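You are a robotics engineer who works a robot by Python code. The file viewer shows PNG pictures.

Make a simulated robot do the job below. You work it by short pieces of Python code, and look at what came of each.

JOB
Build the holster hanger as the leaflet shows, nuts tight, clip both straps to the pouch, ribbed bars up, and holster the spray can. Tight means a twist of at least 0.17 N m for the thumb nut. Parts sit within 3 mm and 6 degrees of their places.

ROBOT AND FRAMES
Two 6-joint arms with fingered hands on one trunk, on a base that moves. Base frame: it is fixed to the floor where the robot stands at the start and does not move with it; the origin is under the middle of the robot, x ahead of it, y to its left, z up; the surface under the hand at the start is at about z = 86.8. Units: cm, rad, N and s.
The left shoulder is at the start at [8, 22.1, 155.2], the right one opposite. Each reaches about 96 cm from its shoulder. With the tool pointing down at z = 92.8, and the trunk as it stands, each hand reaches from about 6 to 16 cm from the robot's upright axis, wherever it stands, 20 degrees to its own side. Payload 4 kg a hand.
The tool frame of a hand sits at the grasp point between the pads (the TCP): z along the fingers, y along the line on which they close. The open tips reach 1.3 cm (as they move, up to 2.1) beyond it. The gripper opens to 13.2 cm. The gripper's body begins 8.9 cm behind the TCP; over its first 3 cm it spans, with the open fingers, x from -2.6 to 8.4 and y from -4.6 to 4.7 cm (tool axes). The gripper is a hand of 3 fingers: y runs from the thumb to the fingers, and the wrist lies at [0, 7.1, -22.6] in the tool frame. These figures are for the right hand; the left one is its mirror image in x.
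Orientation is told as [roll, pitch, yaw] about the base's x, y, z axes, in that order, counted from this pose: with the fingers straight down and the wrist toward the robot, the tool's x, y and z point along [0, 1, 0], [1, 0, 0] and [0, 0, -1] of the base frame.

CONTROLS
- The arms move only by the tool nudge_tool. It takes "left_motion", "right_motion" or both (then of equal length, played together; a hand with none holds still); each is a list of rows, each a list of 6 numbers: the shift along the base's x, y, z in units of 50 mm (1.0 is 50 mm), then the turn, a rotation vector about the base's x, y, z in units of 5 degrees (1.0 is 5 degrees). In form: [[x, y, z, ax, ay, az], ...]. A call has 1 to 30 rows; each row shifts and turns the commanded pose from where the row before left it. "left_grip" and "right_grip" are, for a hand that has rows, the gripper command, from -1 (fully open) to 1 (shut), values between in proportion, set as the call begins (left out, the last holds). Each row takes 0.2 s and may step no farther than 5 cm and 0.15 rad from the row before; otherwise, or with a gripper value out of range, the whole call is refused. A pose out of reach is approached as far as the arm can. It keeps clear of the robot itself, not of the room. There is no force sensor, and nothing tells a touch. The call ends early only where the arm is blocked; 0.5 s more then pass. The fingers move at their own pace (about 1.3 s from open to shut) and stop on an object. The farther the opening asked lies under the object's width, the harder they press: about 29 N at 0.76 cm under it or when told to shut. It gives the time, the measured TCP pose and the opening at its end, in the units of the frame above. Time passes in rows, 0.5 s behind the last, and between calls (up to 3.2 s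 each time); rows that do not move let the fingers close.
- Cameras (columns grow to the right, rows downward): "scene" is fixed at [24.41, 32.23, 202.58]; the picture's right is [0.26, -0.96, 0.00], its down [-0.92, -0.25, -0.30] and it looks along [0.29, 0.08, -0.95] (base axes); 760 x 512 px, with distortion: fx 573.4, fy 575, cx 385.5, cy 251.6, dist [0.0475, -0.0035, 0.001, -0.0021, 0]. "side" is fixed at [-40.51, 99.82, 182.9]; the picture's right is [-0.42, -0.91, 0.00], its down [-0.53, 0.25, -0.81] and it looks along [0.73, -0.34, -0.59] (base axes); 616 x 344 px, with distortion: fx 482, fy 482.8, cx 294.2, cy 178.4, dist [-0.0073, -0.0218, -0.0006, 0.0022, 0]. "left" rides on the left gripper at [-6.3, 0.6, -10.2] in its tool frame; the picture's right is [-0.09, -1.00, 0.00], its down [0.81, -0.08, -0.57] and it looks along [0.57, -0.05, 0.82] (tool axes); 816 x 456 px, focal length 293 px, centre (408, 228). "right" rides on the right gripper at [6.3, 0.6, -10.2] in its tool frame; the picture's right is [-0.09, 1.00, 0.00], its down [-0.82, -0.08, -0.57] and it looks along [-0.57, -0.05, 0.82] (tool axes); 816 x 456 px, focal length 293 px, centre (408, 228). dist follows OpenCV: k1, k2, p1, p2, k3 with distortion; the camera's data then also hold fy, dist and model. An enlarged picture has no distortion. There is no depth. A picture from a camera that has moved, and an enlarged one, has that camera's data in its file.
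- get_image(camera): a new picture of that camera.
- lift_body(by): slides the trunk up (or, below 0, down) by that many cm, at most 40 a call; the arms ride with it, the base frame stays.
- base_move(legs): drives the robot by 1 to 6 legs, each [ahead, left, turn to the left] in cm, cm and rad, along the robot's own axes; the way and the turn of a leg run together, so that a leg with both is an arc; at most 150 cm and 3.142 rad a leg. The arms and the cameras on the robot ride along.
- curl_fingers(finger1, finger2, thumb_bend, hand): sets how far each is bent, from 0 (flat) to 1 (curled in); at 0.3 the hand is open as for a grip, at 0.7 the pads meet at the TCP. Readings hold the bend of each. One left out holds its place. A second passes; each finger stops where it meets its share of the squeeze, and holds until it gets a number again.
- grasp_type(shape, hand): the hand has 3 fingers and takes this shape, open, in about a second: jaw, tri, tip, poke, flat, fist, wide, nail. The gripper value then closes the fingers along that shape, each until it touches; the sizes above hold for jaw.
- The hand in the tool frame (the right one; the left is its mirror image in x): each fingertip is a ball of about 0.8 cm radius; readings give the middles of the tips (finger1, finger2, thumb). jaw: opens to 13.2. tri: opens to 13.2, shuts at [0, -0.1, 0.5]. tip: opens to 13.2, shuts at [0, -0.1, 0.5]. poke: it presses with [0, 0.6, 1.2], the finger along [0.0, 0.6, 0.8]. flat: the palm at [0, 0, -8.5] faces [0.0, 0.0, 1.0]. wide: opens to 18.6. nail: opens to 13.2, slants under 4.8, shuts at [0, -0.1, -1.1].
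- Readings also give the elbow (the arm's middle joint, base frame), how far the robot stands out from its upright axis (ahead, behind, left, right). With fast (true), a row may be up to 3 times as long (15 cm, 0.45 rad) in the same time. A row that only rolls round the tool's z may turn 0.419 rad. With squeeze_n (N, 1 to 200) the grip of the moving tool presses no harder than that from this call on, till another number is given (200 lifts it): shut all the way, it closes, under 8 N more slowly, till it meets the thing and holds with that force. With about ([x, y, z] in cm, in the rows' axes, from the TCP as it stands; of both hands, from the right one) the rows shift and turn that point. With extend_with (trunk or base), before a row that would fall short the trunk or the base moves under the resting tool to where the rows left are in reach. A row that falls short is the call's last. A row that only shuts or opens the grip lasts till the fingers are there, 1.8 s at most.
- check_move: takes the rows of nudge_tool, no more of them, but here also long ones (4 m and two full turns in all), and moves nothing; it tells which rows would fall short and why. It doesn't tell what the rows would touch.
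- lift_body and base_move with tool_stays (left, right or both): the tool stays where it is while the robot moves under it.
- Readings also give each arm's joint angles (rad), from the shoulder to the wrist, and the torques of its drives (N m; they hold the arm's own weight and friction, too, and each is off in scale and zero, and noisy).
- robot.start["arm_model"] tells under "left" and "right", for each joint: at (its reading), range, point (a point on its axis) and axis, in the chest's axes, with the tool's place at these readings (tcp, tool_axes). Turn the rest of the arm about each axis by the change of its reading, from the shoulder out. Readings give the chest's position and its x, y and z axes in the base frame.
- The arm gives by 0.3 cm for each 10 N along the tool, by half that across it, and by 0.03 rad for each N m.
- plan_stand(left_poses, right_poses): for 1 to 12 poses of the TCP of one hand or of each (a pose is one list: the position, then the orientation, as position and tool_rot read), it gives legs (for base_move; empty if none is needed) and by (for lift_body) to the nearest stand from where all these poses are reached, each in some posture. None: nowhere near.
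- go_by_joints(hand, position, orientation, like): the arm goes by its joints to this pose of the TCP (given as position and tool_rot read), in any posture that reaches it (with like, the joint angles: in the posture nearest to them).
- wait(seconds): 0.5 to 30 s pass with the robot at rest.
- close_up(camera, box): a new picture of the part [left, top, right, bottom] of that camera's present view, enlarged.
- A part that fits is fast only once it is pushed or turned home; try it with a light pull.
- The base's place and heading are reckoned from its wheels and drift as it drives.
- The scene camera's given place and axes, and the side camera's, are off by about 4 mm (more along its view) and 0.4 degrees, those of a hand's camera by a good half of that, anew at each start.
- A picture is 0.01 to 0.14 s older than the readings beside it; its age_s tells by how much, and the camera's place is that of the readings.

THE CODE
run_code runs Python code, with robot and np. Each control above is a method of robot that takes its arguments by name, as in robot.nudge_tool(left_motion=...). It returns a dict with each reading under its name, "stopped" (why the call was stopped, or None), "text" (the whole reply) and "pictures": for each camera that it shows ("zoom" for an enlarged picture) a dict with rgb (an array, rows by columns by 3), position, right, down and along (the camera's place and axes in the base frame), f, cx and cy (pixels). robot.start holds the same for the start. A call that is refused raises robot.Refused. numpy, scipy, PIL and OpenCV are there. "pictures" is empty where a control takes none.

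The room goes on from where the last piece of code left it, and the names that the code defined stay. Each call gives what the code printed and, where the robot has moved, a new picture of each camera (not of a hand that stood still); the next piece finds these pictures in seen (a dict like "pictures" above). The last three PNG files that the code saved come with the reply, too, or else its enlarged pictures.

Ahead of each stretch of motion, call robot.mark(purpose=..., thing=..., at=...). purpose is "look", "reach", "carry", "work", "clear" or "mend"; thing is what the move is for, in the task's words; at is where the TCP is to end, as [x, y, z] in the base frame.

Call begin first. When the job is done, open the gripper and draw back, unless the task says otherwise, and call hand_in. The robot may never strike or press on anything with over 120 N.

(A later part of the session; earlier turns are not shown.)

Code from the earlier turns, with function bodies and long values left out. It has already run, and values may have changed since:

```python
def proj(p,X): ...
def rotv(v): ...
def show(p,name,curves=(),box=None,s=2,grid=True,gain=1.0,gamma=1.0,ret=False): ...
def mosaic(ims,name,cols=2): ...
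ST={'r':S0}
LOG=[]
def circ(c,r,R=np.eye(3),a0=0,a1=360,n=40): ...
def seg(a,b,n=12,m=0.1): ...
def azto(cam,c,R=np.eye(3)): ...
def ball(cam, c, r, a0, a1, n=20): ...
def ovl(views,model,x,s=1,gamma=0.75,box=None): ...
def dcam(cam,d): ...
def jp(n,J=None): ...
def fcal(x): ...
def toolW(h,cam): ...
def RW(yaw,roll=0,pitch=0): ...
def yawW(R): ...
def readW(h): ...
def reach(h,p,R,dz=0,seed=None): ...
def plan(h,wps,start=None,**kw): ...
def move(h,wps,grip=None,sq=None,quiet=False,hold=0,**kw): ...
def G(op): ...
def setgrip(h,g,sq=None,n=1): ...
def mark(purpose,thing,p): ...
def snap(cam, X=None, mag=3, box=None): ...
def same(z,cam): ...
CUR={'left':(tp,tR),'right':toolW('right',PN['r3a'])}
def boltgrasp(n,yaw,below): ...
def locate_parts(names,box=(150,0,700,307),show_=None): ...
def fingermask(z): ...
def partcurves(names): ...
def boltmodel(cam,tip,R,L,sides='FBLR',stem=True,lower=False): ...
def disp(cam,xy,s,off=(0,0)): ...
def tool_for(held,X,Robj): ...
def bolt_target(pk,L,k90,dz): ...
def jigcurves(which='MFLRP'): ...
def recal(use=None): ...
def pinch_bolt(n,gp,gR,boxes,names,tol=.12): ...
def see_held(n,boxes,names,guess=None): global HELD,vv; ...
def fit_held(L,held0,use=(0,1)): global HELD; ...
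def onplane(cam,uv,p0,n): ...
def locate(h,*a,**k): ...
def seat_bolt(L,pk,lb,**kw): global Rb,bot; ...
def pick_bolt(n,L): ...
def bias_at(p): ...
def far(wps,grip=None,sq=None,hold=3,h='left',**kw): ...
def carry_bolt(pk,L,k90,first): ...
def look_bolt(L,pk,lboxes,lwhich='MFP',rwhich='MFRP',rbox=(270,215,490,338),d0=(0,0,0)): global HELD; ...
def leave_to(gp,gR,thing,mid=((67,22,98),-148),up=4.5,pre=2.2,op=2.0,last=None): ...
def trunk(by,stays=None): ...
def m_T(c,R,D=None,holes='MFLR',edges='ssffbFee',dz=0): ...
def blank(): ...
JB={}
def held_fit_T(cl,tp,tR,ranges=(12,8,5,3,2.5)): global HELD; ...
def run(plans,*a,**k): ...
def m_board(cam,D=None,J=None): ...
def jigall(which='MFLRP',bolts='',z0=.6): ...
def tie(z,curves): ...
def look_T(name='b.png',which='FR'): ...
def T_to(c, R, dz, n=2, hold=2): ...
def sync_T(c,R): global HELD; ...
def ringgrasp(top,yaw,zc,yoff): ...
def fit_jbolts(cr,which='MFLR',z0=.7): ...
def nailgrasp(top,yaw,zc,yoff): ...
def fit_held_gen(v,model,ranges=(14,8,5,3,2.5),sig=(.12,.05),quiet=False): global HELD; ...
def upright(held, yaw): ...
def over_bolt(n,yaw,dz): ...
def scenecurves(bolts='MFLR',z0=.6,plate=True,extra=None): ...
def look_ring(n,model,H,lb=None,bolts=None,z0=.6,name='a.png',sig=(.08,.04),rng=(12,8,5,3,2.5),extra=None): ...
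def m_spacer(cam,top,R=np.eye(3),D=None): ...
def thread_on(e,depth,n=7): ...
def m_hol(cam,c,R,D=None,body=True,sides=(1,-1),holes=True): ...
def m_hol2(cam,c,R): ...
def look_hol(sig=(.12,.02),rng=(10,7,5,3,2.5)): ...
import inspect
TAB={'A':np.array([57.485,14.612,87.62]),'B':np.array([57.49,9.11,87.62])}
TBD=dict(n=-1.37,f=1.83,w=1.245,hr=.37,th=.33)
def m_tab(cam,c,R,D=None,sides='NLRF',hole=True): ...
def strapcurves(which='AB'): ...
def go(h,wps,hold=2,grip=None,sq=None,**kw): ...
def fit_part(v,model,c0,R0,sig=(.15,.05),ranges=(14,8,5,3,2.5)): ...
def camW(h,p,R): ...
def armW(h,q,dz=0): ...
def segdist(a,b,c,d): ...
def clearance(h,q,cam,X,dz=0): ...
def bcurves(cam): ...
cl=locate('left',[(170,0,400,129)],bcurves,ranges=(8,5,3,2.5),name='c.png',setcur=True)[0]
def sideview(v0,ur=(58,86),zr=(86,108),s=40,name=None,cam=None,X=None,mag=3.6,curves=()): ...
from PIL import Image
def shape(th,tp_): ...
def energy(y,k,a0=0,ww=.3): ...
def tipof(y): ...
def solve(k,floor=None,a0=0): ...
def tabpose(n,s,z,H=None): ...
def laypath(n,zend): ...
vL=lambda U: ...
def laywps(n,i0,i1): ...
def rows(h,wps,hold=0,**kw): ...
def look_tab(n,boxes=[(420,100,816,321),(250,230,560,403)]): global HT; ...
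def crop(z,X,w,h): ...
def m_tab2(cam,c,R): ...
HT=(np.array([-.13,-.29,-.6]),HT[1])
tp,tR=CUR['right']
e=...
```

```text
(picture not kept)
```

```python
tp,tR=CUR['right'];d=np.array([.04,.03,0])
rows('right',[(tp+d*min(1,k/1.5)-[0,0,z],tR) for k,z in enumerate((.15,.45,.9,1.3,1.52),1)],hold=1)
e,R=look_tab('L')
Image.fromarray(sideview(vL,ur=(62,87),zr=(86,96),s=55,mag=2.6,X=[75,2,90])).save('d.png');blank()
```

```text
right at [66.09 -0.48 88.6 ] yaw -80.1 off [-0.13  0.13  0.19] [-0.2  -0.37 -0.32] open 1.01 t 226.4 chest z 153.42
fit ['55/356 med 0.15', '65/356 med 0.17']
right pnp d [ 0.04  0.06 -0.08] [-0.03  0.23  0.44] sd [0.01 0.01 0.01] tool [66.095 -0.526 88.414] yaw -79.47 tilt [2.41 0.48] vs CUR [-0.13  0.08  0.  ]
fit ['32/84 med 0.27', '21/36 med 1.00', '23/31 med 0.63']
part at [65.89  -0.331 88.984] rot [ 4.8 -2.   8.4] moved [ 0.023 -0.086 -0.024]
>>> hole bottom - tip [-0.118 -0.    -1.562] in tool [-0.141 -0.229 -0.577]
at 227 s; pictures: scene, right, side, a.png, d.png, b.png
```

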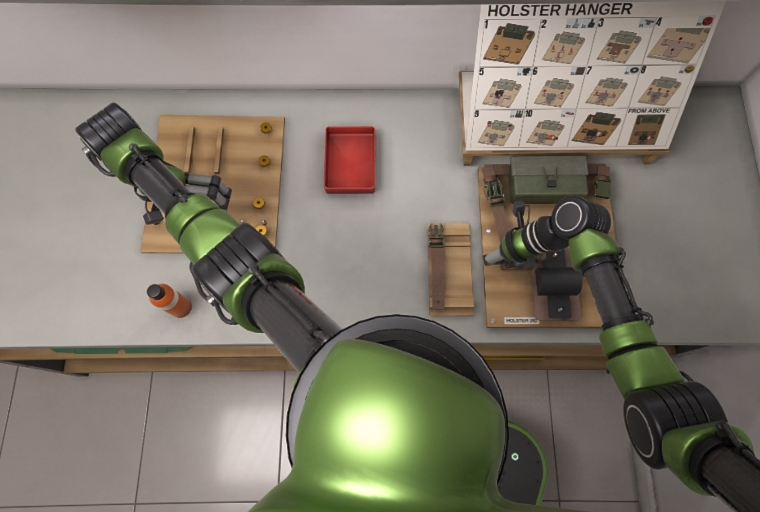

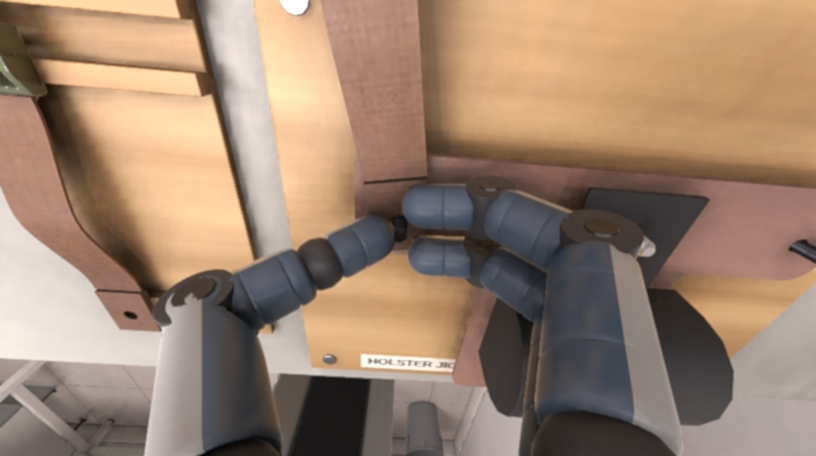

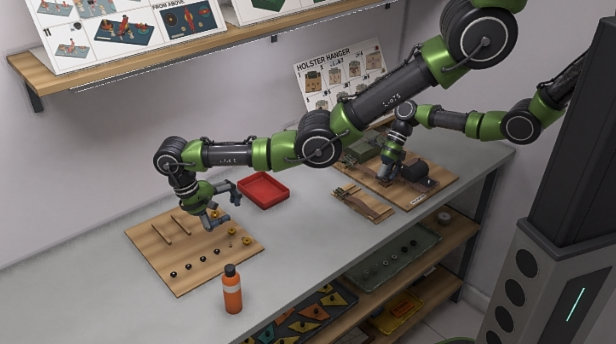

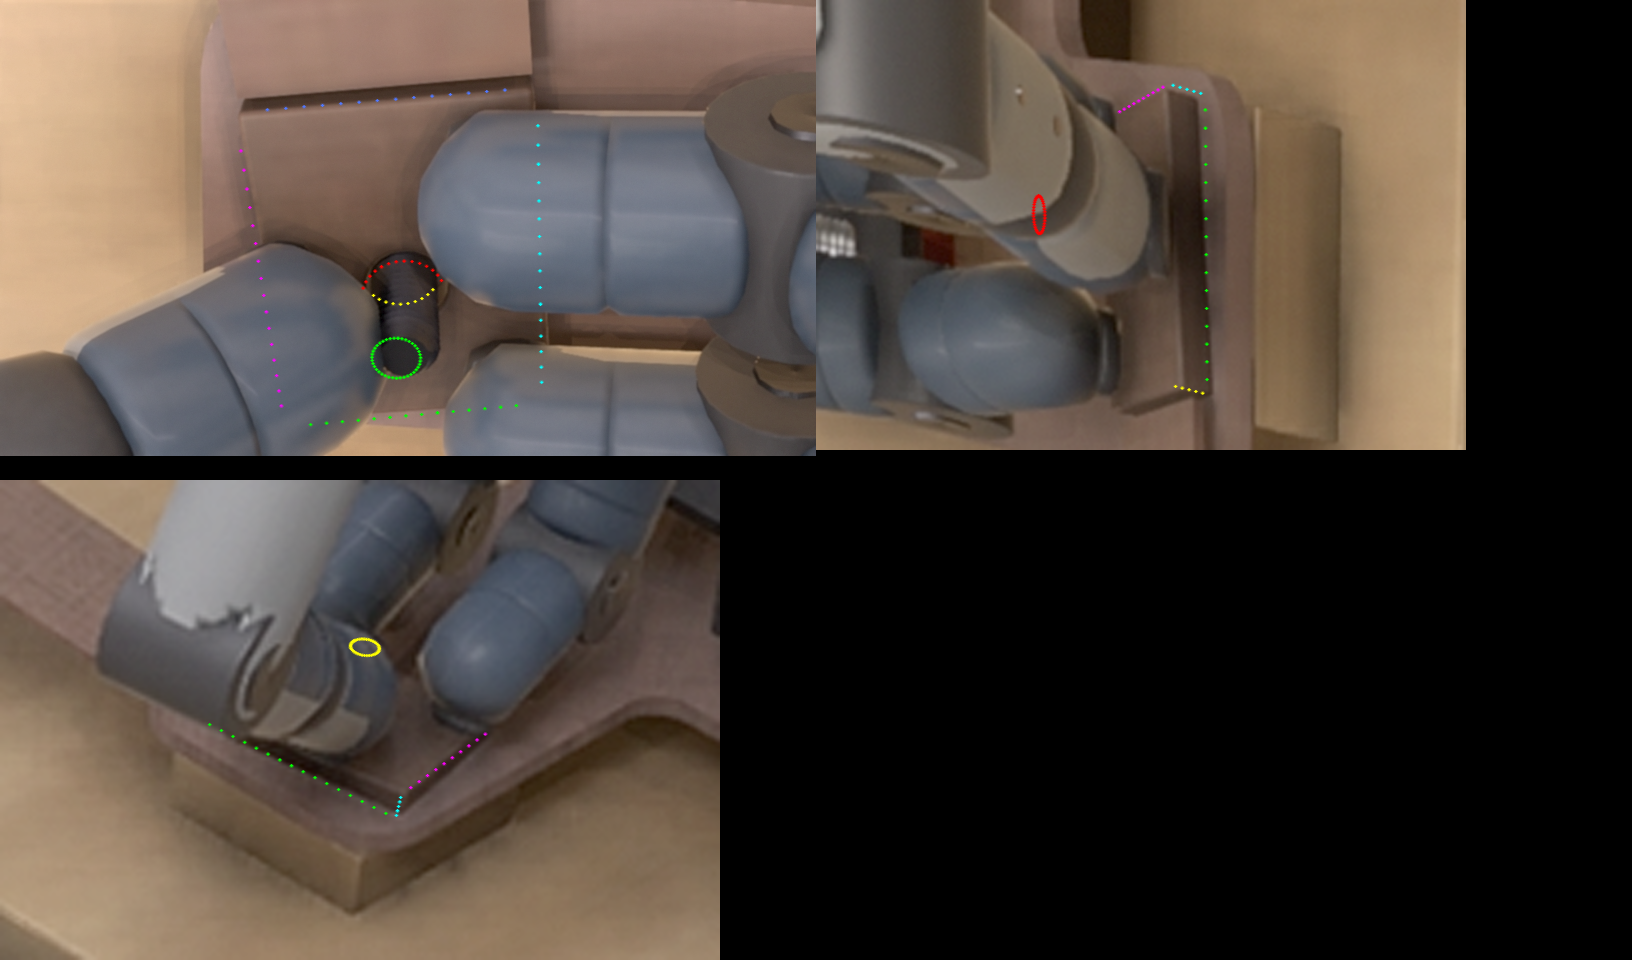

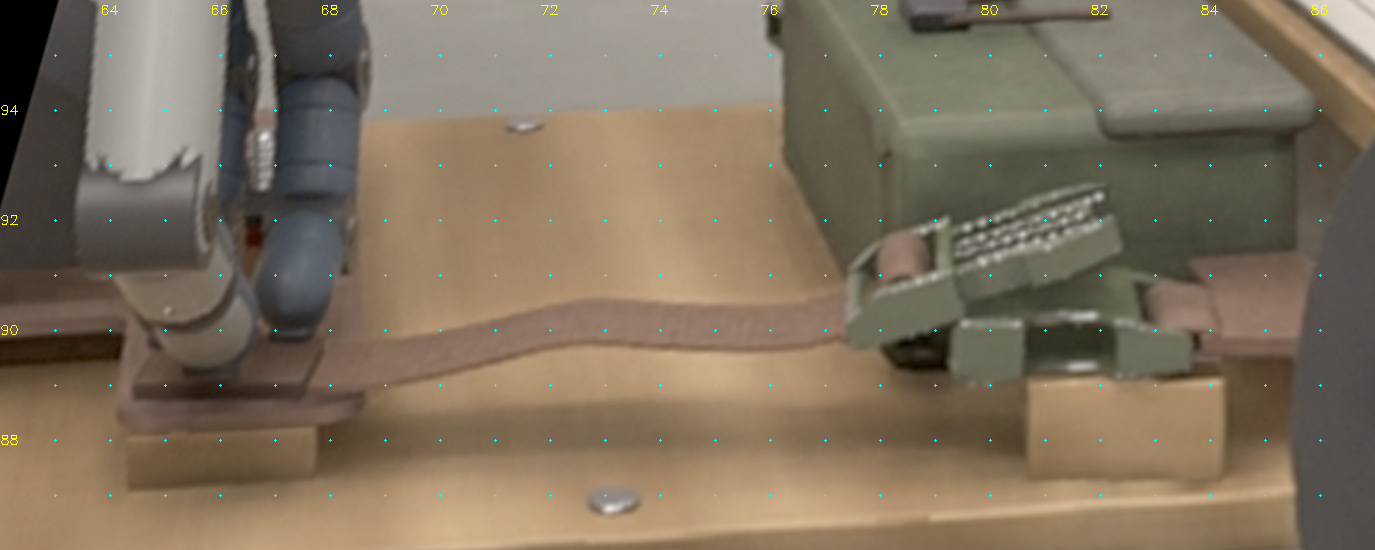

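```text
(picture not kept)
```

```python
tp,tR=CUR['right']
mark('clear','strap tab',tp+[0,0,3.5])
setgrip('right',G(3.6),sq=5)
gR=rotv(np.radians([-2,0,0]))@RW(-90);gp=np.array([57.7,14.36,86.88])
mark('reach','second strap tab',gp)
go('right',[(tp+[0,0,3.5],tR),(np.array([61,8,93.]),RW(-86)),(gp+[0,-.5,4],gR),(gp+[0,0,1.3],gR)],hold=2)
cr=locate('right',[(230,110,590,311),(440,0,816,210)],strapcurves('A'),mask=True,ranges=(14,10,7,5,3,2.5),name='a.png')[0]
tp,tR=CUR['right'];print([ (tp+tR@np.array(t)).round(2) for t in ST['r']['right_fingertips']])
Image.fromarray(sideview(vL,ur=(62,87),zr=(86,96),s=55,mag=2.6,X=[75,2,90])).save('d.png');blank()
```

```text
right open 3.64 [[1.2, 2.57, -1.09], [-1.19, 2.58, -1.09], [0.02, -2.74, -1.17]] [0.64, 0.64, 0.48]
right at [57.65 14.38 88.08] yaw -90.1 off [-0.05  0.02 -0.1 ] [ 0.05 -0.11 -0.09] open 3.58 t 231.0 chest z 153.42
fit ['77/408 med 0.30', '11/408 med 0.19']
right pnp d [ 0.12  0.02 -0.08] [0.25 0.07 0.03] sd [0.01 0.02 0.02] tool [57.742 14.414 88.022] yaw -90.03 tilt [-0.16 -1.61] vs CUR [ 0.09  0.03 -0.06]
[array([58.94, 11.88, 89.18]), array([56.55, 11.87, 89.19]), array([57.78, 17.12, 89.13])]
at 231 s; pictures: scene, right, side, a.png, d.png, b.png
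```

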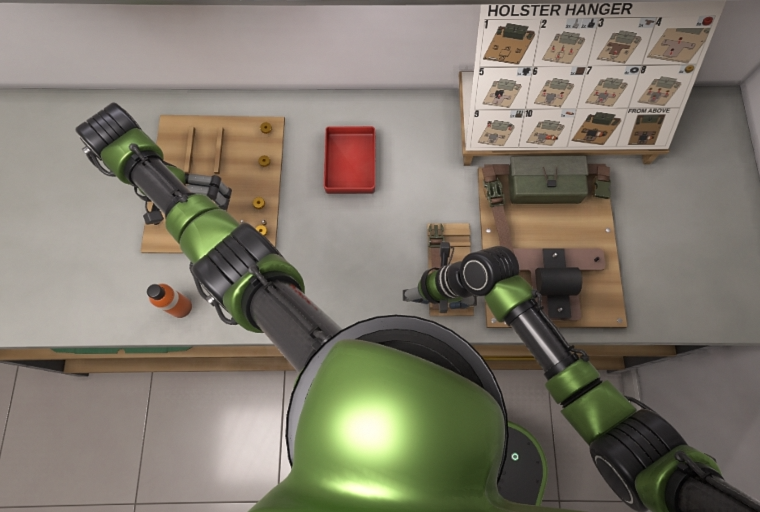

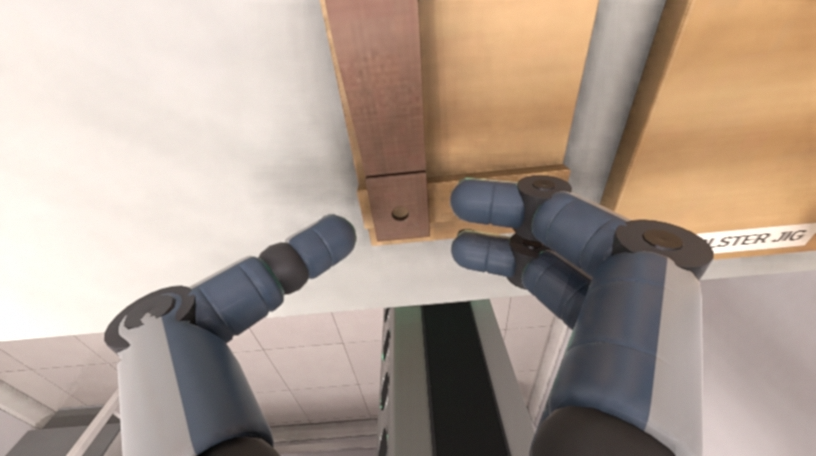

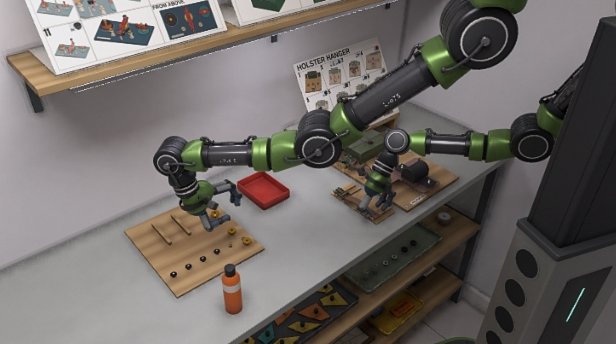

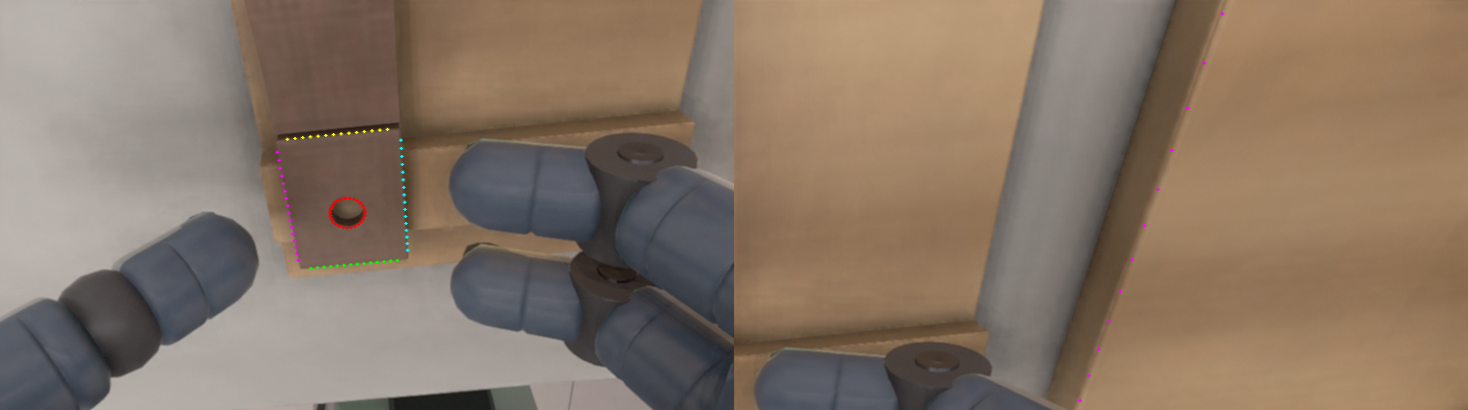

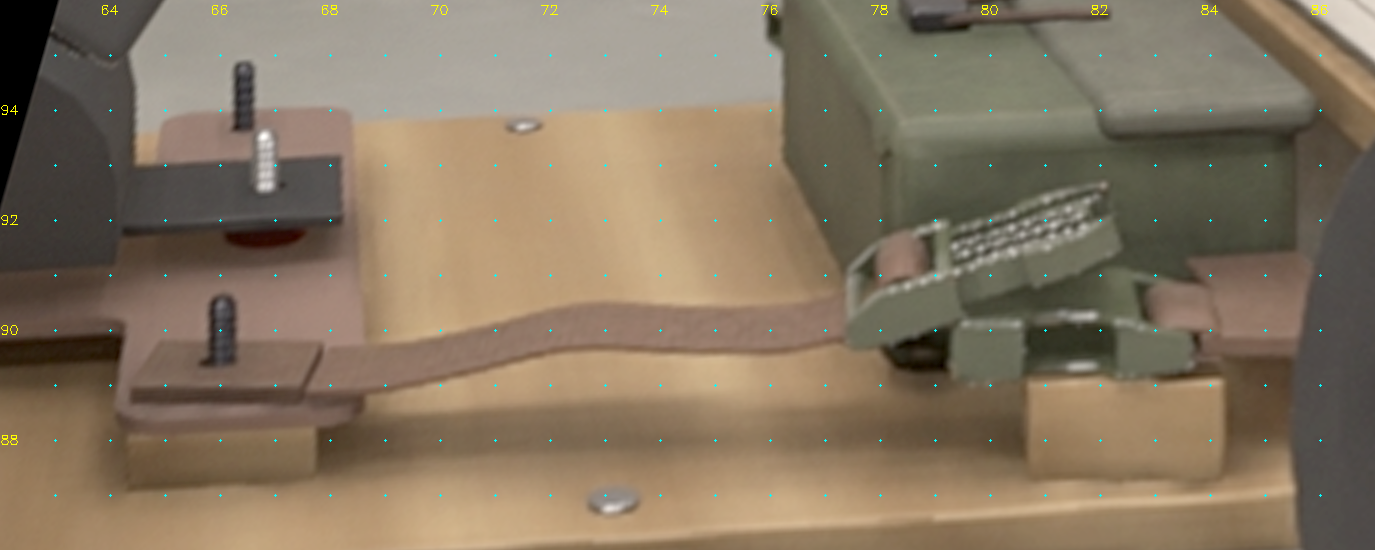

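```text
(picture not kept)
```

```python
tp,tR=CUR['right'];p=np.array([57.7,14.33,86.88])
rows('right',[((tp+p)/2,tR),(p,tR)],hold=1)
cr=locate('right',[(230,110,590,311),(440,0,816,210)],strapcurves('A'),mask=True,ranges=(8,5,3,2.5))[0]
if abs(CUR['right'][0][2]-86.92)<.1:
    setgrip('right',1,sq=5)
    tp,tR=CUR['right'];print([ (tp+tR@np.array(t)).round(2) for t in ST['r']['right_fingertips']])
    z=same(snap('right',box=[310,160,490,260]),cr);z['mask']=fingermask(z)
    c,R,m,x=fit_part([z],m_tab2,TAB['A'],np.eye(3),sig=(.08,.02),ranges=(20,14,8,5,3))
    HT=(tR.T@(c-tp),tR.T@R);print(HT[0])
    mosaic(ovl([z],m,x,s=1)+[show(snap('side',c,6),None,[],s=1.3,grid=False)],'a.png')
```

```text
right at [57.78 14.47 87.18] yaw -90.1 off [0.08 0.14 0.3 ] [-0.34 -0.27 -0.06] open 3.58 t 231.9 chest z 153.42
fit ['77/408 med 0.45', '8/408 med 0.71']
right pnp d [ 0.06 -0.04 -0.04] [ 0.02 -0.07  0.07] sd [0.01 0.02 0.02] tool [57.853 14.34  87.144] yaw -90.00 tilt [ 0.04 -1.85] vs CUR [0.15 0.01 0.26]
at 232 s; pictures: scene, right, side, b.png
```

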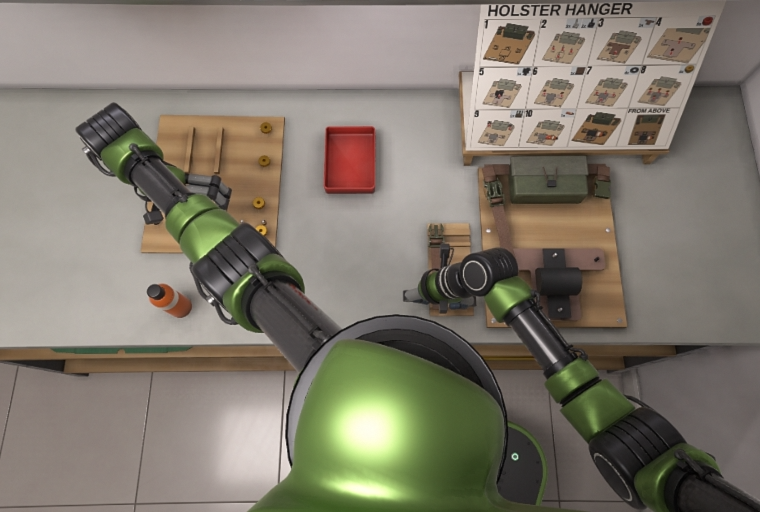

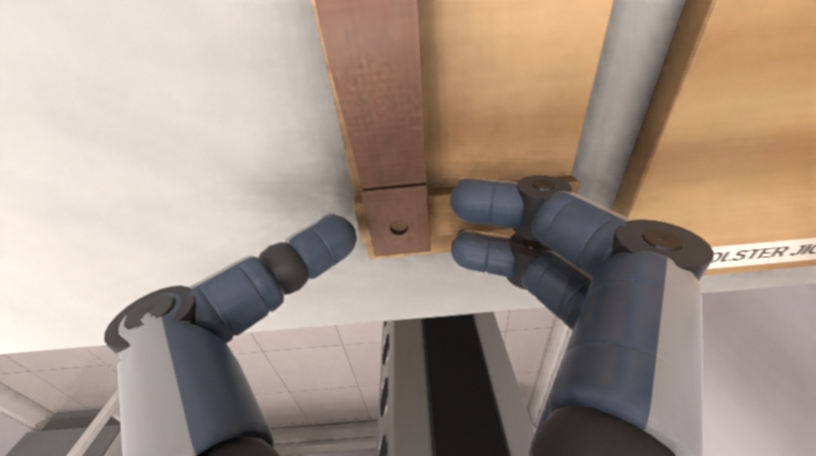

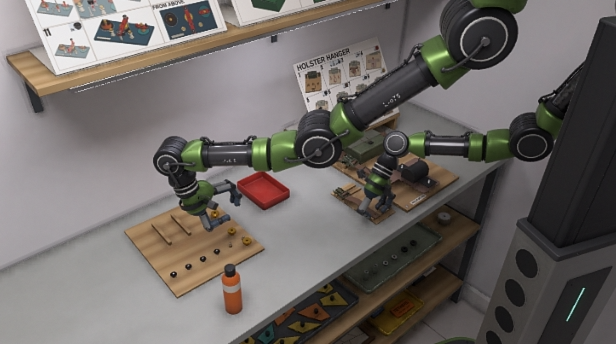

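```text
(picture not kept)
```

```python
for r_ in LOG[-4:]:
    if isinstance(r_,dict): print(r_.get('time_s'),r_.get('right_joint torques'),r_.get('right_fingertips'))
    else: print(type(r_),str(r_)[:200])
tp,tR=CUR['right'];T_=[ (tp+tR@np.array(t)) for t in ST['r']['right_fingertips']];print(np.round(T_,2))
a=tie(snap('side',TAB['A'],6),scenecurves('L'));b=same(snap('left',TAB['A']+[2,0,0],6),cl)
mosaic([show(a,None,[],s=4,box=crop(a,TAB['A'],110,70),gamma=.7,grid=False),show(b,None,[],s=1.2,gamma=.7,grid=False)],'a.png')
```

```text
226.4 [0.68, 21.61, 0.04, 8.24, 0.17, 0.26, -0.14] [[1.21, 1.15, -1.23], [-1.22, 1.04, -1.18], [-0.07, -1.31, -1.3]]
228.2 [0.23, 21.61, 0.28, 8.5, 0.34, 0.19, -0.17] [[1.2, 2.57, -1.09], [-1.19, 2.58, -1.09], [0.02, -2.74, -1.17]]
231.0 [0.02, 21.03, 0.22, 8.22, 0.3, 0.51, -0.21] [[1.2, 2.57, -1.09], [-1.19, 2.58, -1.09], [0.03, -2.67, -1.18]]
231.9 [-0.02, 19.75, 0.01, 9.07, 0.29, 0.42, -0.2] [[1.2, 2.57, -1.09], [-1.19, 2.58, -1.09], [0.03, -2.67, -1.18]]
[[59.05 11.81 88.32]
 [56.66 11.8  88.32]
 [57.88 17.05 88.24]]
at 232 s; pictures: a.png
```

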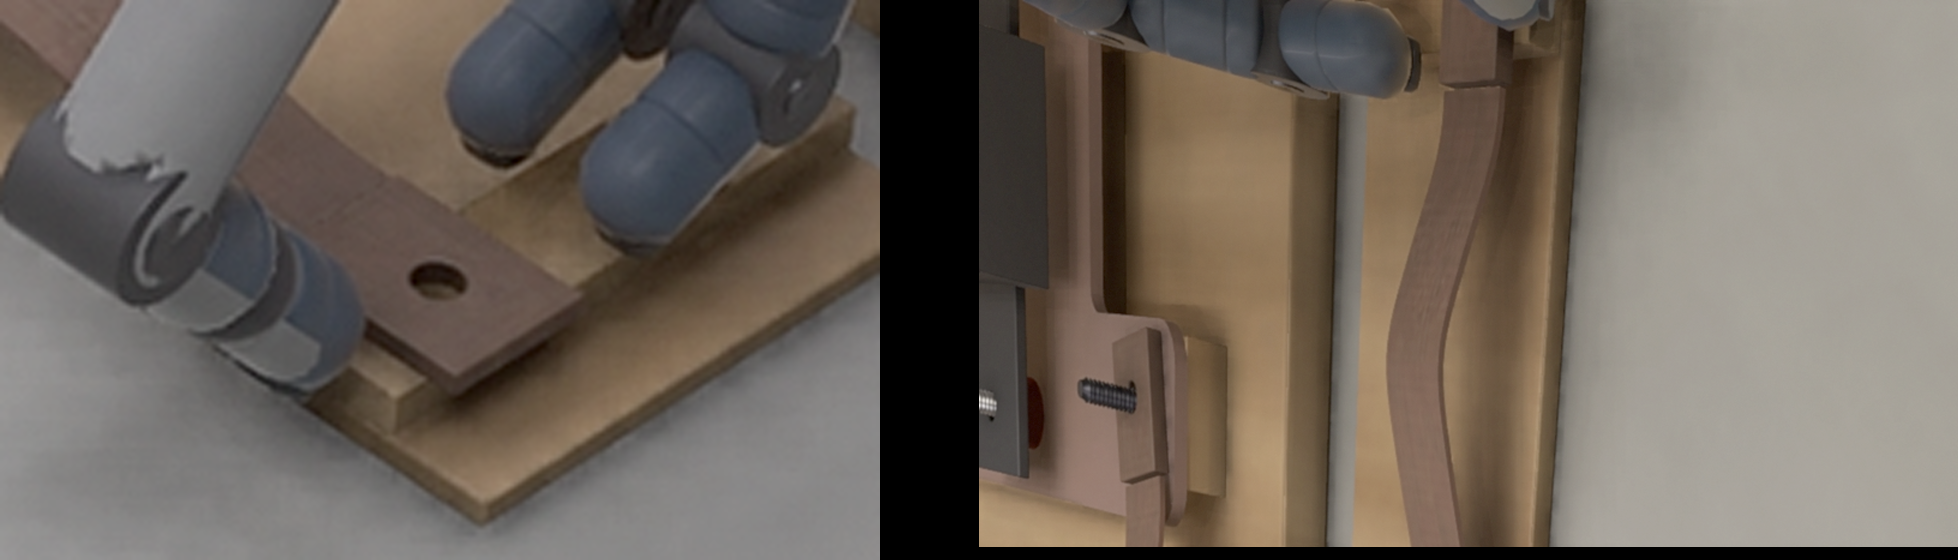

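```python
b=same(snap('left',box=[230,0,366,76]),cl)
cv=lambda z:[ball(z,t,.8) for t in T_]+m_tab(z,TAB['A'],np.eye(3))+[circ(t-[0,0,t[2]-87.22],.05,n=8) for t in T_]
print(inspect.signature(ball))
mosaic([show(a,None,cv(a),s=4,box=crop(a,TAB['A'],110,70),gamma=.7,grid=False),show(b,None,cv(b),s=3,box=crop(b,TAB['A']+[0,0,.5],150,90),gamma=.7,grid=False)],'a.png')
```

```text
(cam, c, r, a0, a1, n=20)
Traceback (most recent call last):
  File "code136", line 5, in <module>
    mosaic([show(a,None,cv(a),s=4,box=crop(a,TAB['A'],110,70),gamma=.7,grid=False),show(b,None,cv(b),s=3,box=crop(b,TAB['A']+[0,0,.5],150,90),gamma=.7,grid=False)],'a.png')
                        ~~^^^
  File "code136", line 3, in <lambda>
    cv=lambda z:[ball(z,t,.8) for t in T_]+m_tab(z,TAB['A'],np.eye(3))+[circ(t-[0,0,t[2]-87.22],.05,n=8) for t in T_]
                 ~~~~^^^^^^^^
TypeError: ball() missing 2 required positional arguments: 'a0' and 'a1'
at 232 s; pictures: 622_zoom.png
```

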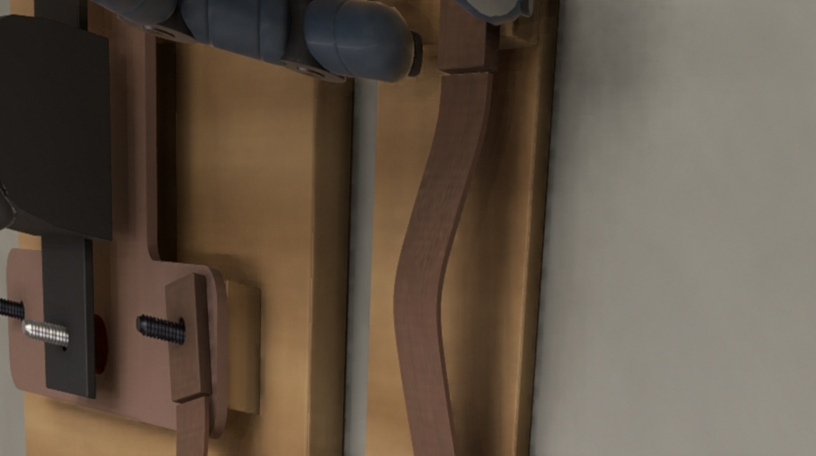

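```python
cv=lambda z:[ball(z,t,.8,0,360,30) for t in T_]+m_tab(z,TAB['A'],np.eye(3))+[circ(t-[0,0,t[2]-87.22],.05,n=8) for t in T_]
mosaic([show(a,None,cv(a),s=4,box=crop(a,TAB['A'],110,70),gamma=.7,grid=False),show(b,None,cv(b),s=3,box=crop(b,TAB['A']+[0,0,.5],150,90),gamma=.7,grid=False)],'a.png')
```

```text
at 232 s; pictures: a.png
```

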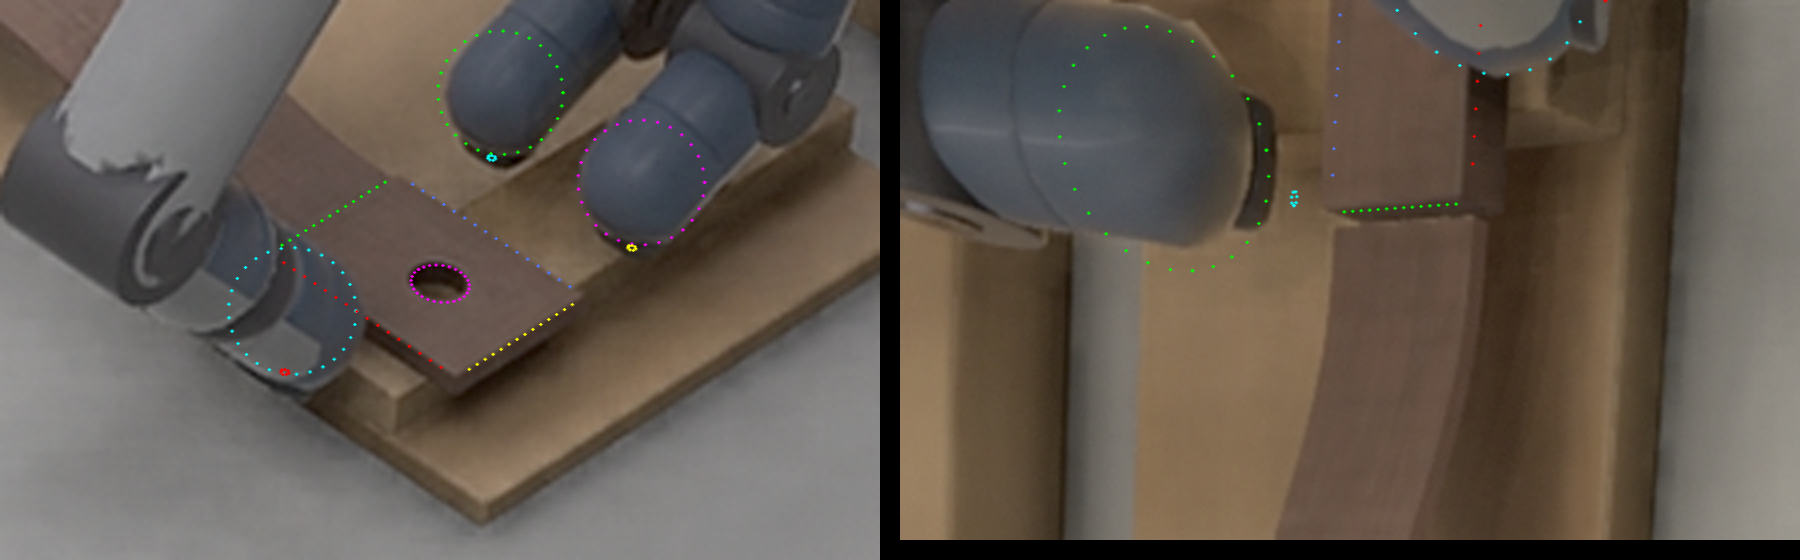

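```python
tp,tR=CUR['right'];p=tp+[-.12,0,-.25]
rows('right',[(p,tR)],hold=1)
setgrip('right',1,sq=5)
cr=locate('right',[(440,0,816,210),(330,230,700,437)],lambda cam:m_board(cam)+[seg([56.62,7.5,87.22],[56.62,12,87.22]),seg([58.58,7.5,87.22],[58.58,12,87.22])],mask=True,ranges=(8,5,3,2.5),sig=(.08,.002))[0]
tp,tR=CUR['right'];print([ (tp+tR@np.array(t)).round(2) for t in ST['r']['right_fingertips']])
z=same(snap('right',box=[310,160,490,260]),cr);z['mask']=fingermask(z)
c,R,m,x=fit_part([z],m_tab2,TAB['A'],np.eye(3),sig=(.08,.02),ranges=(20,14,8,5,3))
HT=(tR.T@(c-tp),tR.T@R);print(HT[0])
a=snap('side',c,6)
mosaic(ovl([z],m,x,s=1)+[show(a,None,[],s=4,box=crop(a,TAB['A'],110,70),gamma=.7,grid=False)],'a.png')
```

```text
right at [57.58 14.38 86.88] yaw -90.1 off [-0.16  0.04 -0.01] [-0.09 -0.07 -0.1 ] open 3.58 t 232.6 chest z 153.42
right open 1.95 [[1.12, 1.49, -1.07], [-1.14, 1.46, -1.16], [0.03, -2.14, -1.16]] [0.71, 0.71, 0.48]
fit ['14/200 med 0.28', '3/200 med 0.84']
right pnp d [-0.   -0.01  0.  ] [-0.    0.04  0.05] sd [0.03 0.04 0.04] tool [57.673 14.388 86.995] yaw -90.05 tilt [ 0.02 -1.9 ] vs CUR [-0.06  0.05  0.1 ]
[array([58.79, 12.93, 88.11]), array([56.53, 12.97, 88.2 ]), array([57.7 , 16.57, 88.08])]
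fit ['49/84 med 0.20']
part at [57.523 14.668 87.698] rot [-0.3  0.9 -0.1] moved [0.038 0.056 0.078]
[-0.15  -0.257 -0.712]
at 234 s; pictures: scene, right, side, b.png, a.png
```

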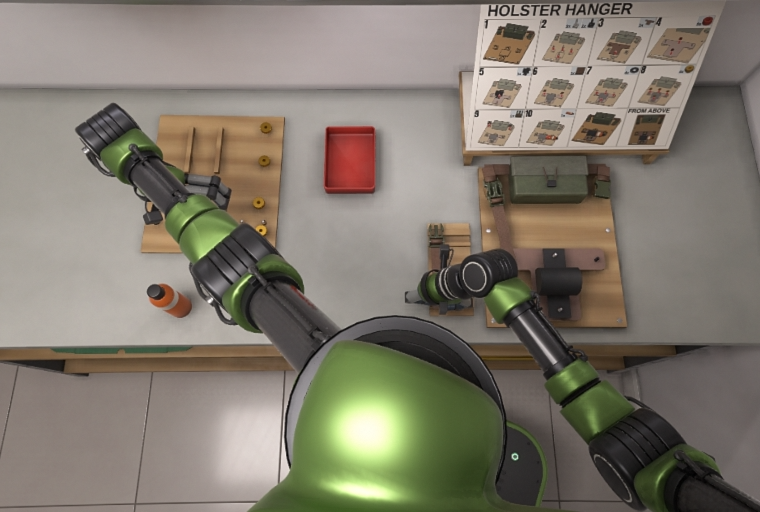

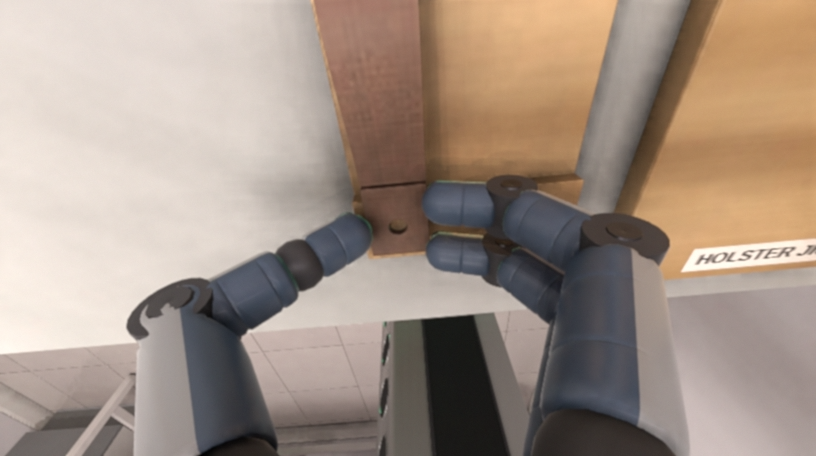

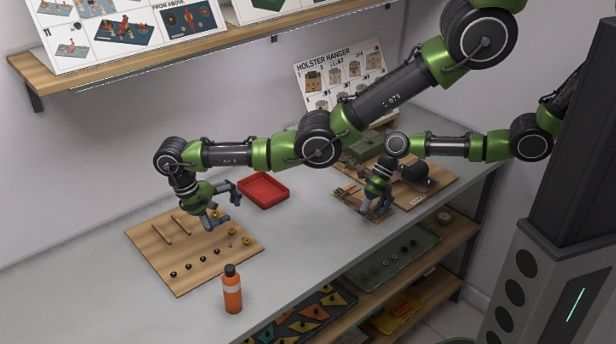

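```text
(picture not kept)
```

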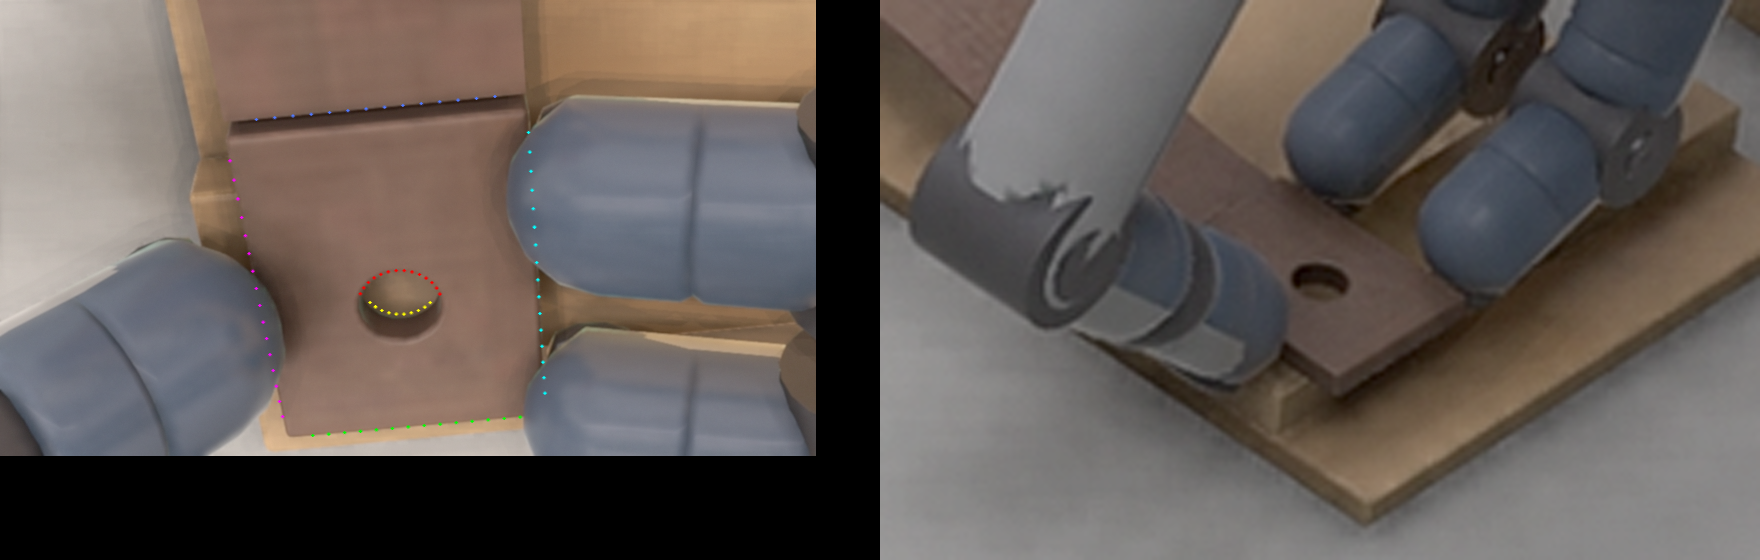

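```python
tp,tR=CUR['right'];piv=np.array([57.7,13.1,87.3]);W=rotv(np.radians([3,0,0]))
p=piv+W@(tp-piv)+[0,0,.03]
rows('right',[(p,W@tR)],hold=3)
tp,tR=CUR['right'];print(ST['r']['right_fingertips'],[ (tp+tR@np.array(t)).round(2) for t in ST['r']['right_fingertips']])
z=snap('right',box=[310,160,490,260]);z['mask']=fingermask(z)
c,R,m,x=fit_part([z],m_tab2,TAB['A'],np.eye(3),sig=(.1,.02),ranges=(20,14,8,5,3))
tp,tR=toolW('right',z) if False else readW('right');HT=(tR.T@(c-tp),tR.T@R);print(HT[0])
a=snap('side',c,6)
mosaic(ovl([z],m,x,s=1)+[show(a,None,[],s=4,box=crop(a,TAB['A'],110,70),gamma=.7,grid=False)],'a.png')
```

```text
right at [57.71 14.41 86.88] yaw -90.2 off [ 0.03  0.01 -0.21] [-0.18 -0.09 -0.16] open 1.93 t 234.8 chest z 153.5
[[1.16, 1.48, -1.27], [-1.23, 1.49, -1.18], [0.01, -2.07, -1.08]] [array([58.83, 12.9 , 88.33]), array([56.44, 12.89, 88.24]), array([57.68, 16.45, 88.21])]
fit ['50/84 med 0.24']
part at [57.577 14.736 87.619] rot [-0.3  0.8 -0.3] moved [ 0.092  0.124 -0.001]
[-0.131 -0.339 -0.733]
at 235 s; pictures: scene, side, a.png
```

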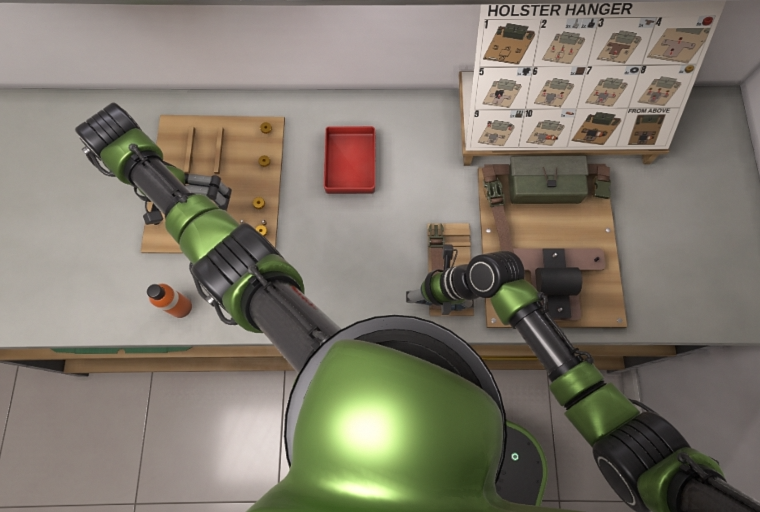

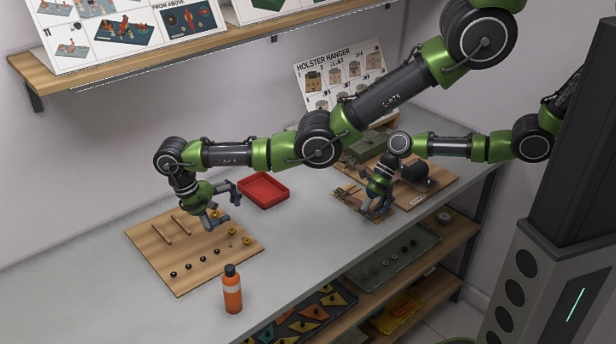

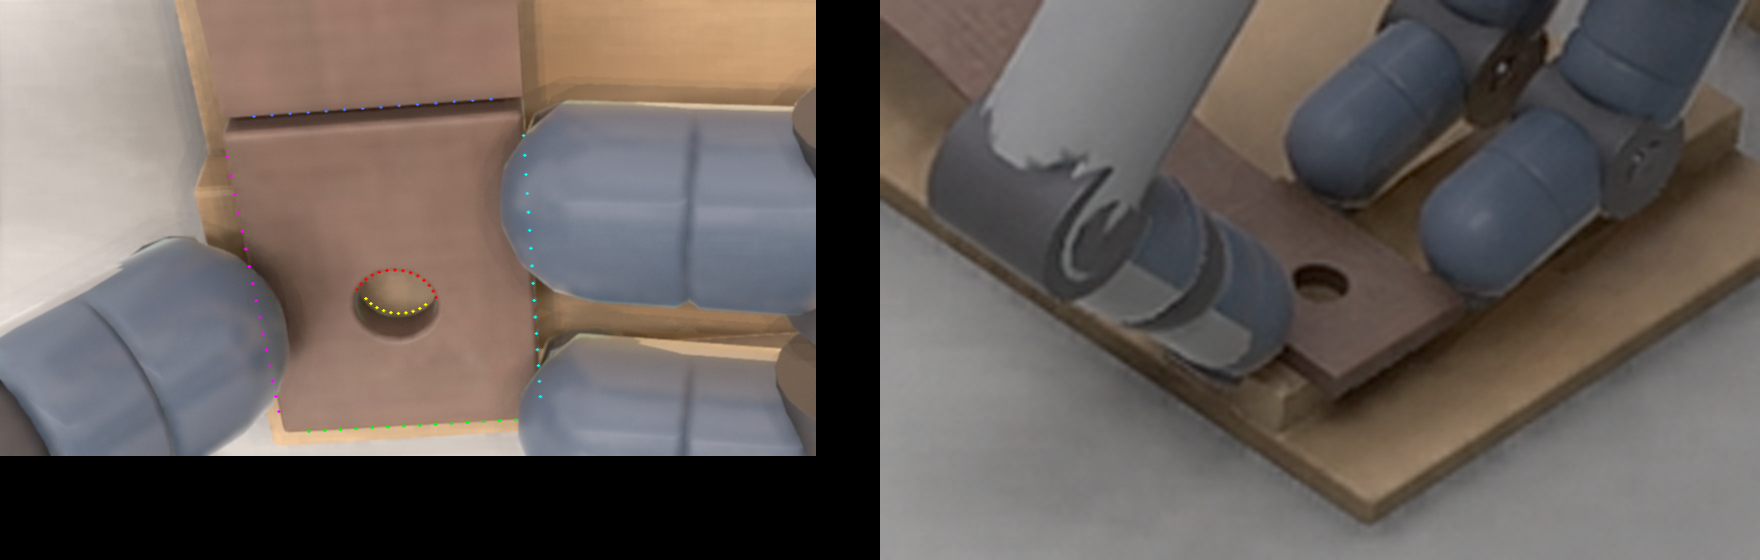

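```python
tp,tR=CUR['right']
mark('carry','second strap tab',JB['R'])
rows('right',[(tp+[.1*k,0,.8*k],tR) for k in range(1,5)])
print(ST['r']['right_fingertips'])
z=snap('right',box=[310,160,490,260]);z['mask']=fingermask(z);tp,tR=readW('right')
c,R,m,x=fit_part([z],m_tab2,tp+tR@HT[0],tR@HT[1],sig=(.1,.03),ranges=(20,14,8,5,3))
HT=(tR.T@(c-tp),tR.T@R);print(HT[0])
a=snap('side',c,6)
mosaic(ovl([z],m,x,s=1)+[show(a,None,[],s=4,box=crop(a,c,110,70),gamma=.7,grid=False)],'a.png')
```

```text
right at [57.98 14.32 90.24] yaw -90.4 off [-0.09 -0.08 -0.05] [ 0.16 -0.21 -0.34] open 0.0 t 236.2 chest z 153.53
[[1.21, 0.51, -1.08], [-1.23, 0.45, -1.12], [-0.04, -0.82, -1.22]]
fit ['6/84 med 0.43']
part at [57.857 14.618 90.966] rot [0.3 0.4 0.1] moved [ 0.005 -0.025 -0.014]
[-0.126 -0.313 -0.72 ]
at 236 s; pictures: scene, right, side, a.png
```

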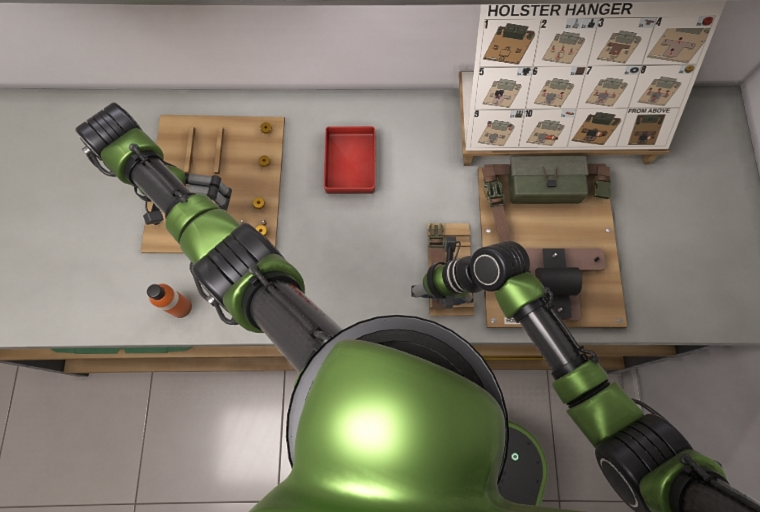

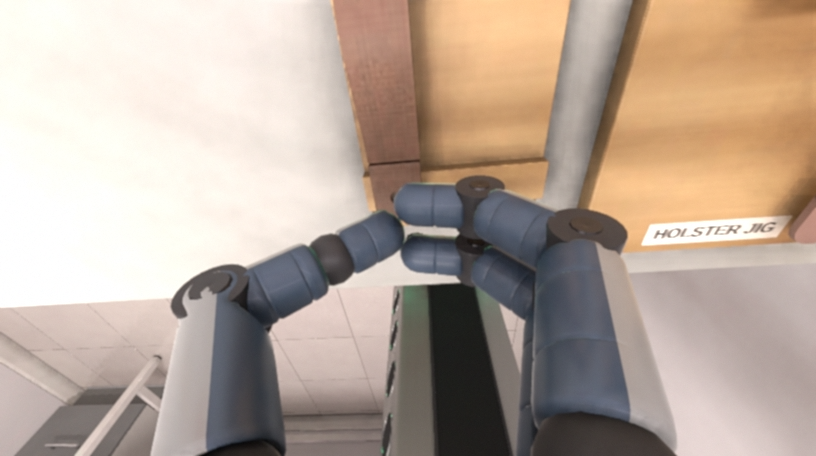

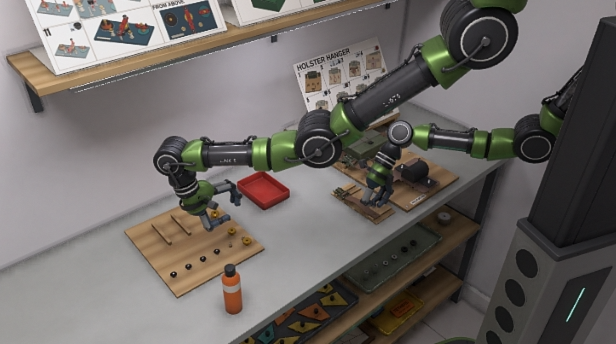

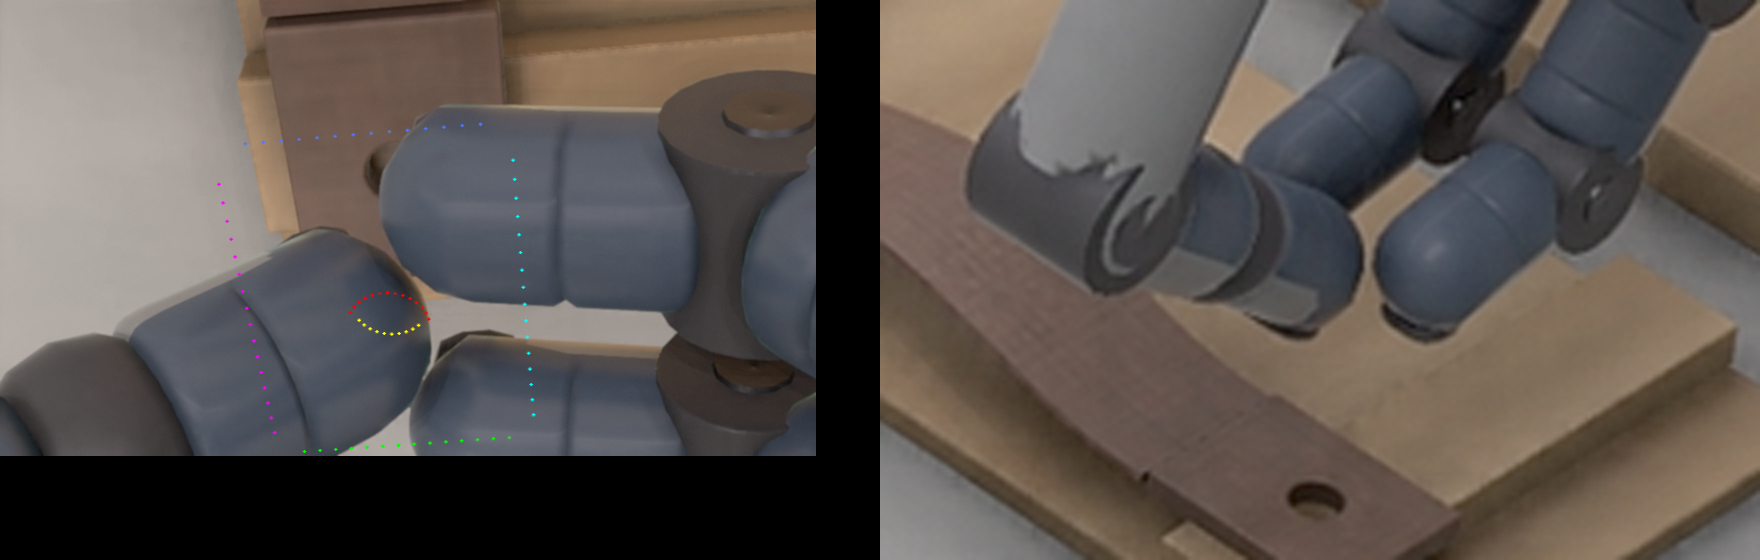

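```python
gR=rotv(np.radians([-2,0,0]))@RW(-90);gp=np.array([57.68,14.42,87.12])
mark('mend','second strap tab',gp)
tp,tR=CUR['right']
go('right',[(gp+[0,0,2.2],gR),(gp+[0,0,1],gR),(gp,gR)],hold=2,n=7,grip=G(3.6))
z=snap('right',box=[310,160,490,260]);z['mask']=fingermask(z);tp,tR=readW('right')
c,R,m,x=fit_part([z],m_tab2,TAB['A']+[.05,.1,0],np.eye(3),sig=(.1,.02),ranges=(25,18,12,8,5,3))
print('in tool',tR.T@(c-tp),[ (tp+tR@np.array(t)-c).round(2) for t in ST['r']['right_fingertips']])
a=snap('side',c,6)
mosaic(ovl([z],m,x,s=1)+[show(a,None,[],s=4,box=crop(a,c,110,70),gamma=.7,grid=False)],'a.png')
```

```text
right at [57.61 14.33 87.09] yaw -90.3 off [-0.07 -0.09 -0.03] [-0.18  0.   -0.33] open 3.61 t 238.3 chest z 153.53
fit ['59/84 med 0.27']
part at [57.535 14.773 87.609] rot [-0.5  1.7  0.1] moved [ 0.     0.061 -0.011]
in tool [-0.081 -0.421 -0.536] [array([ 1.27, -2.99,  0.73]), array([-1.21, -2.96,  0.68]), array([0.06, 2.25, 0.52])]
at 238 s; pictures: scene, right, side, a.png
```

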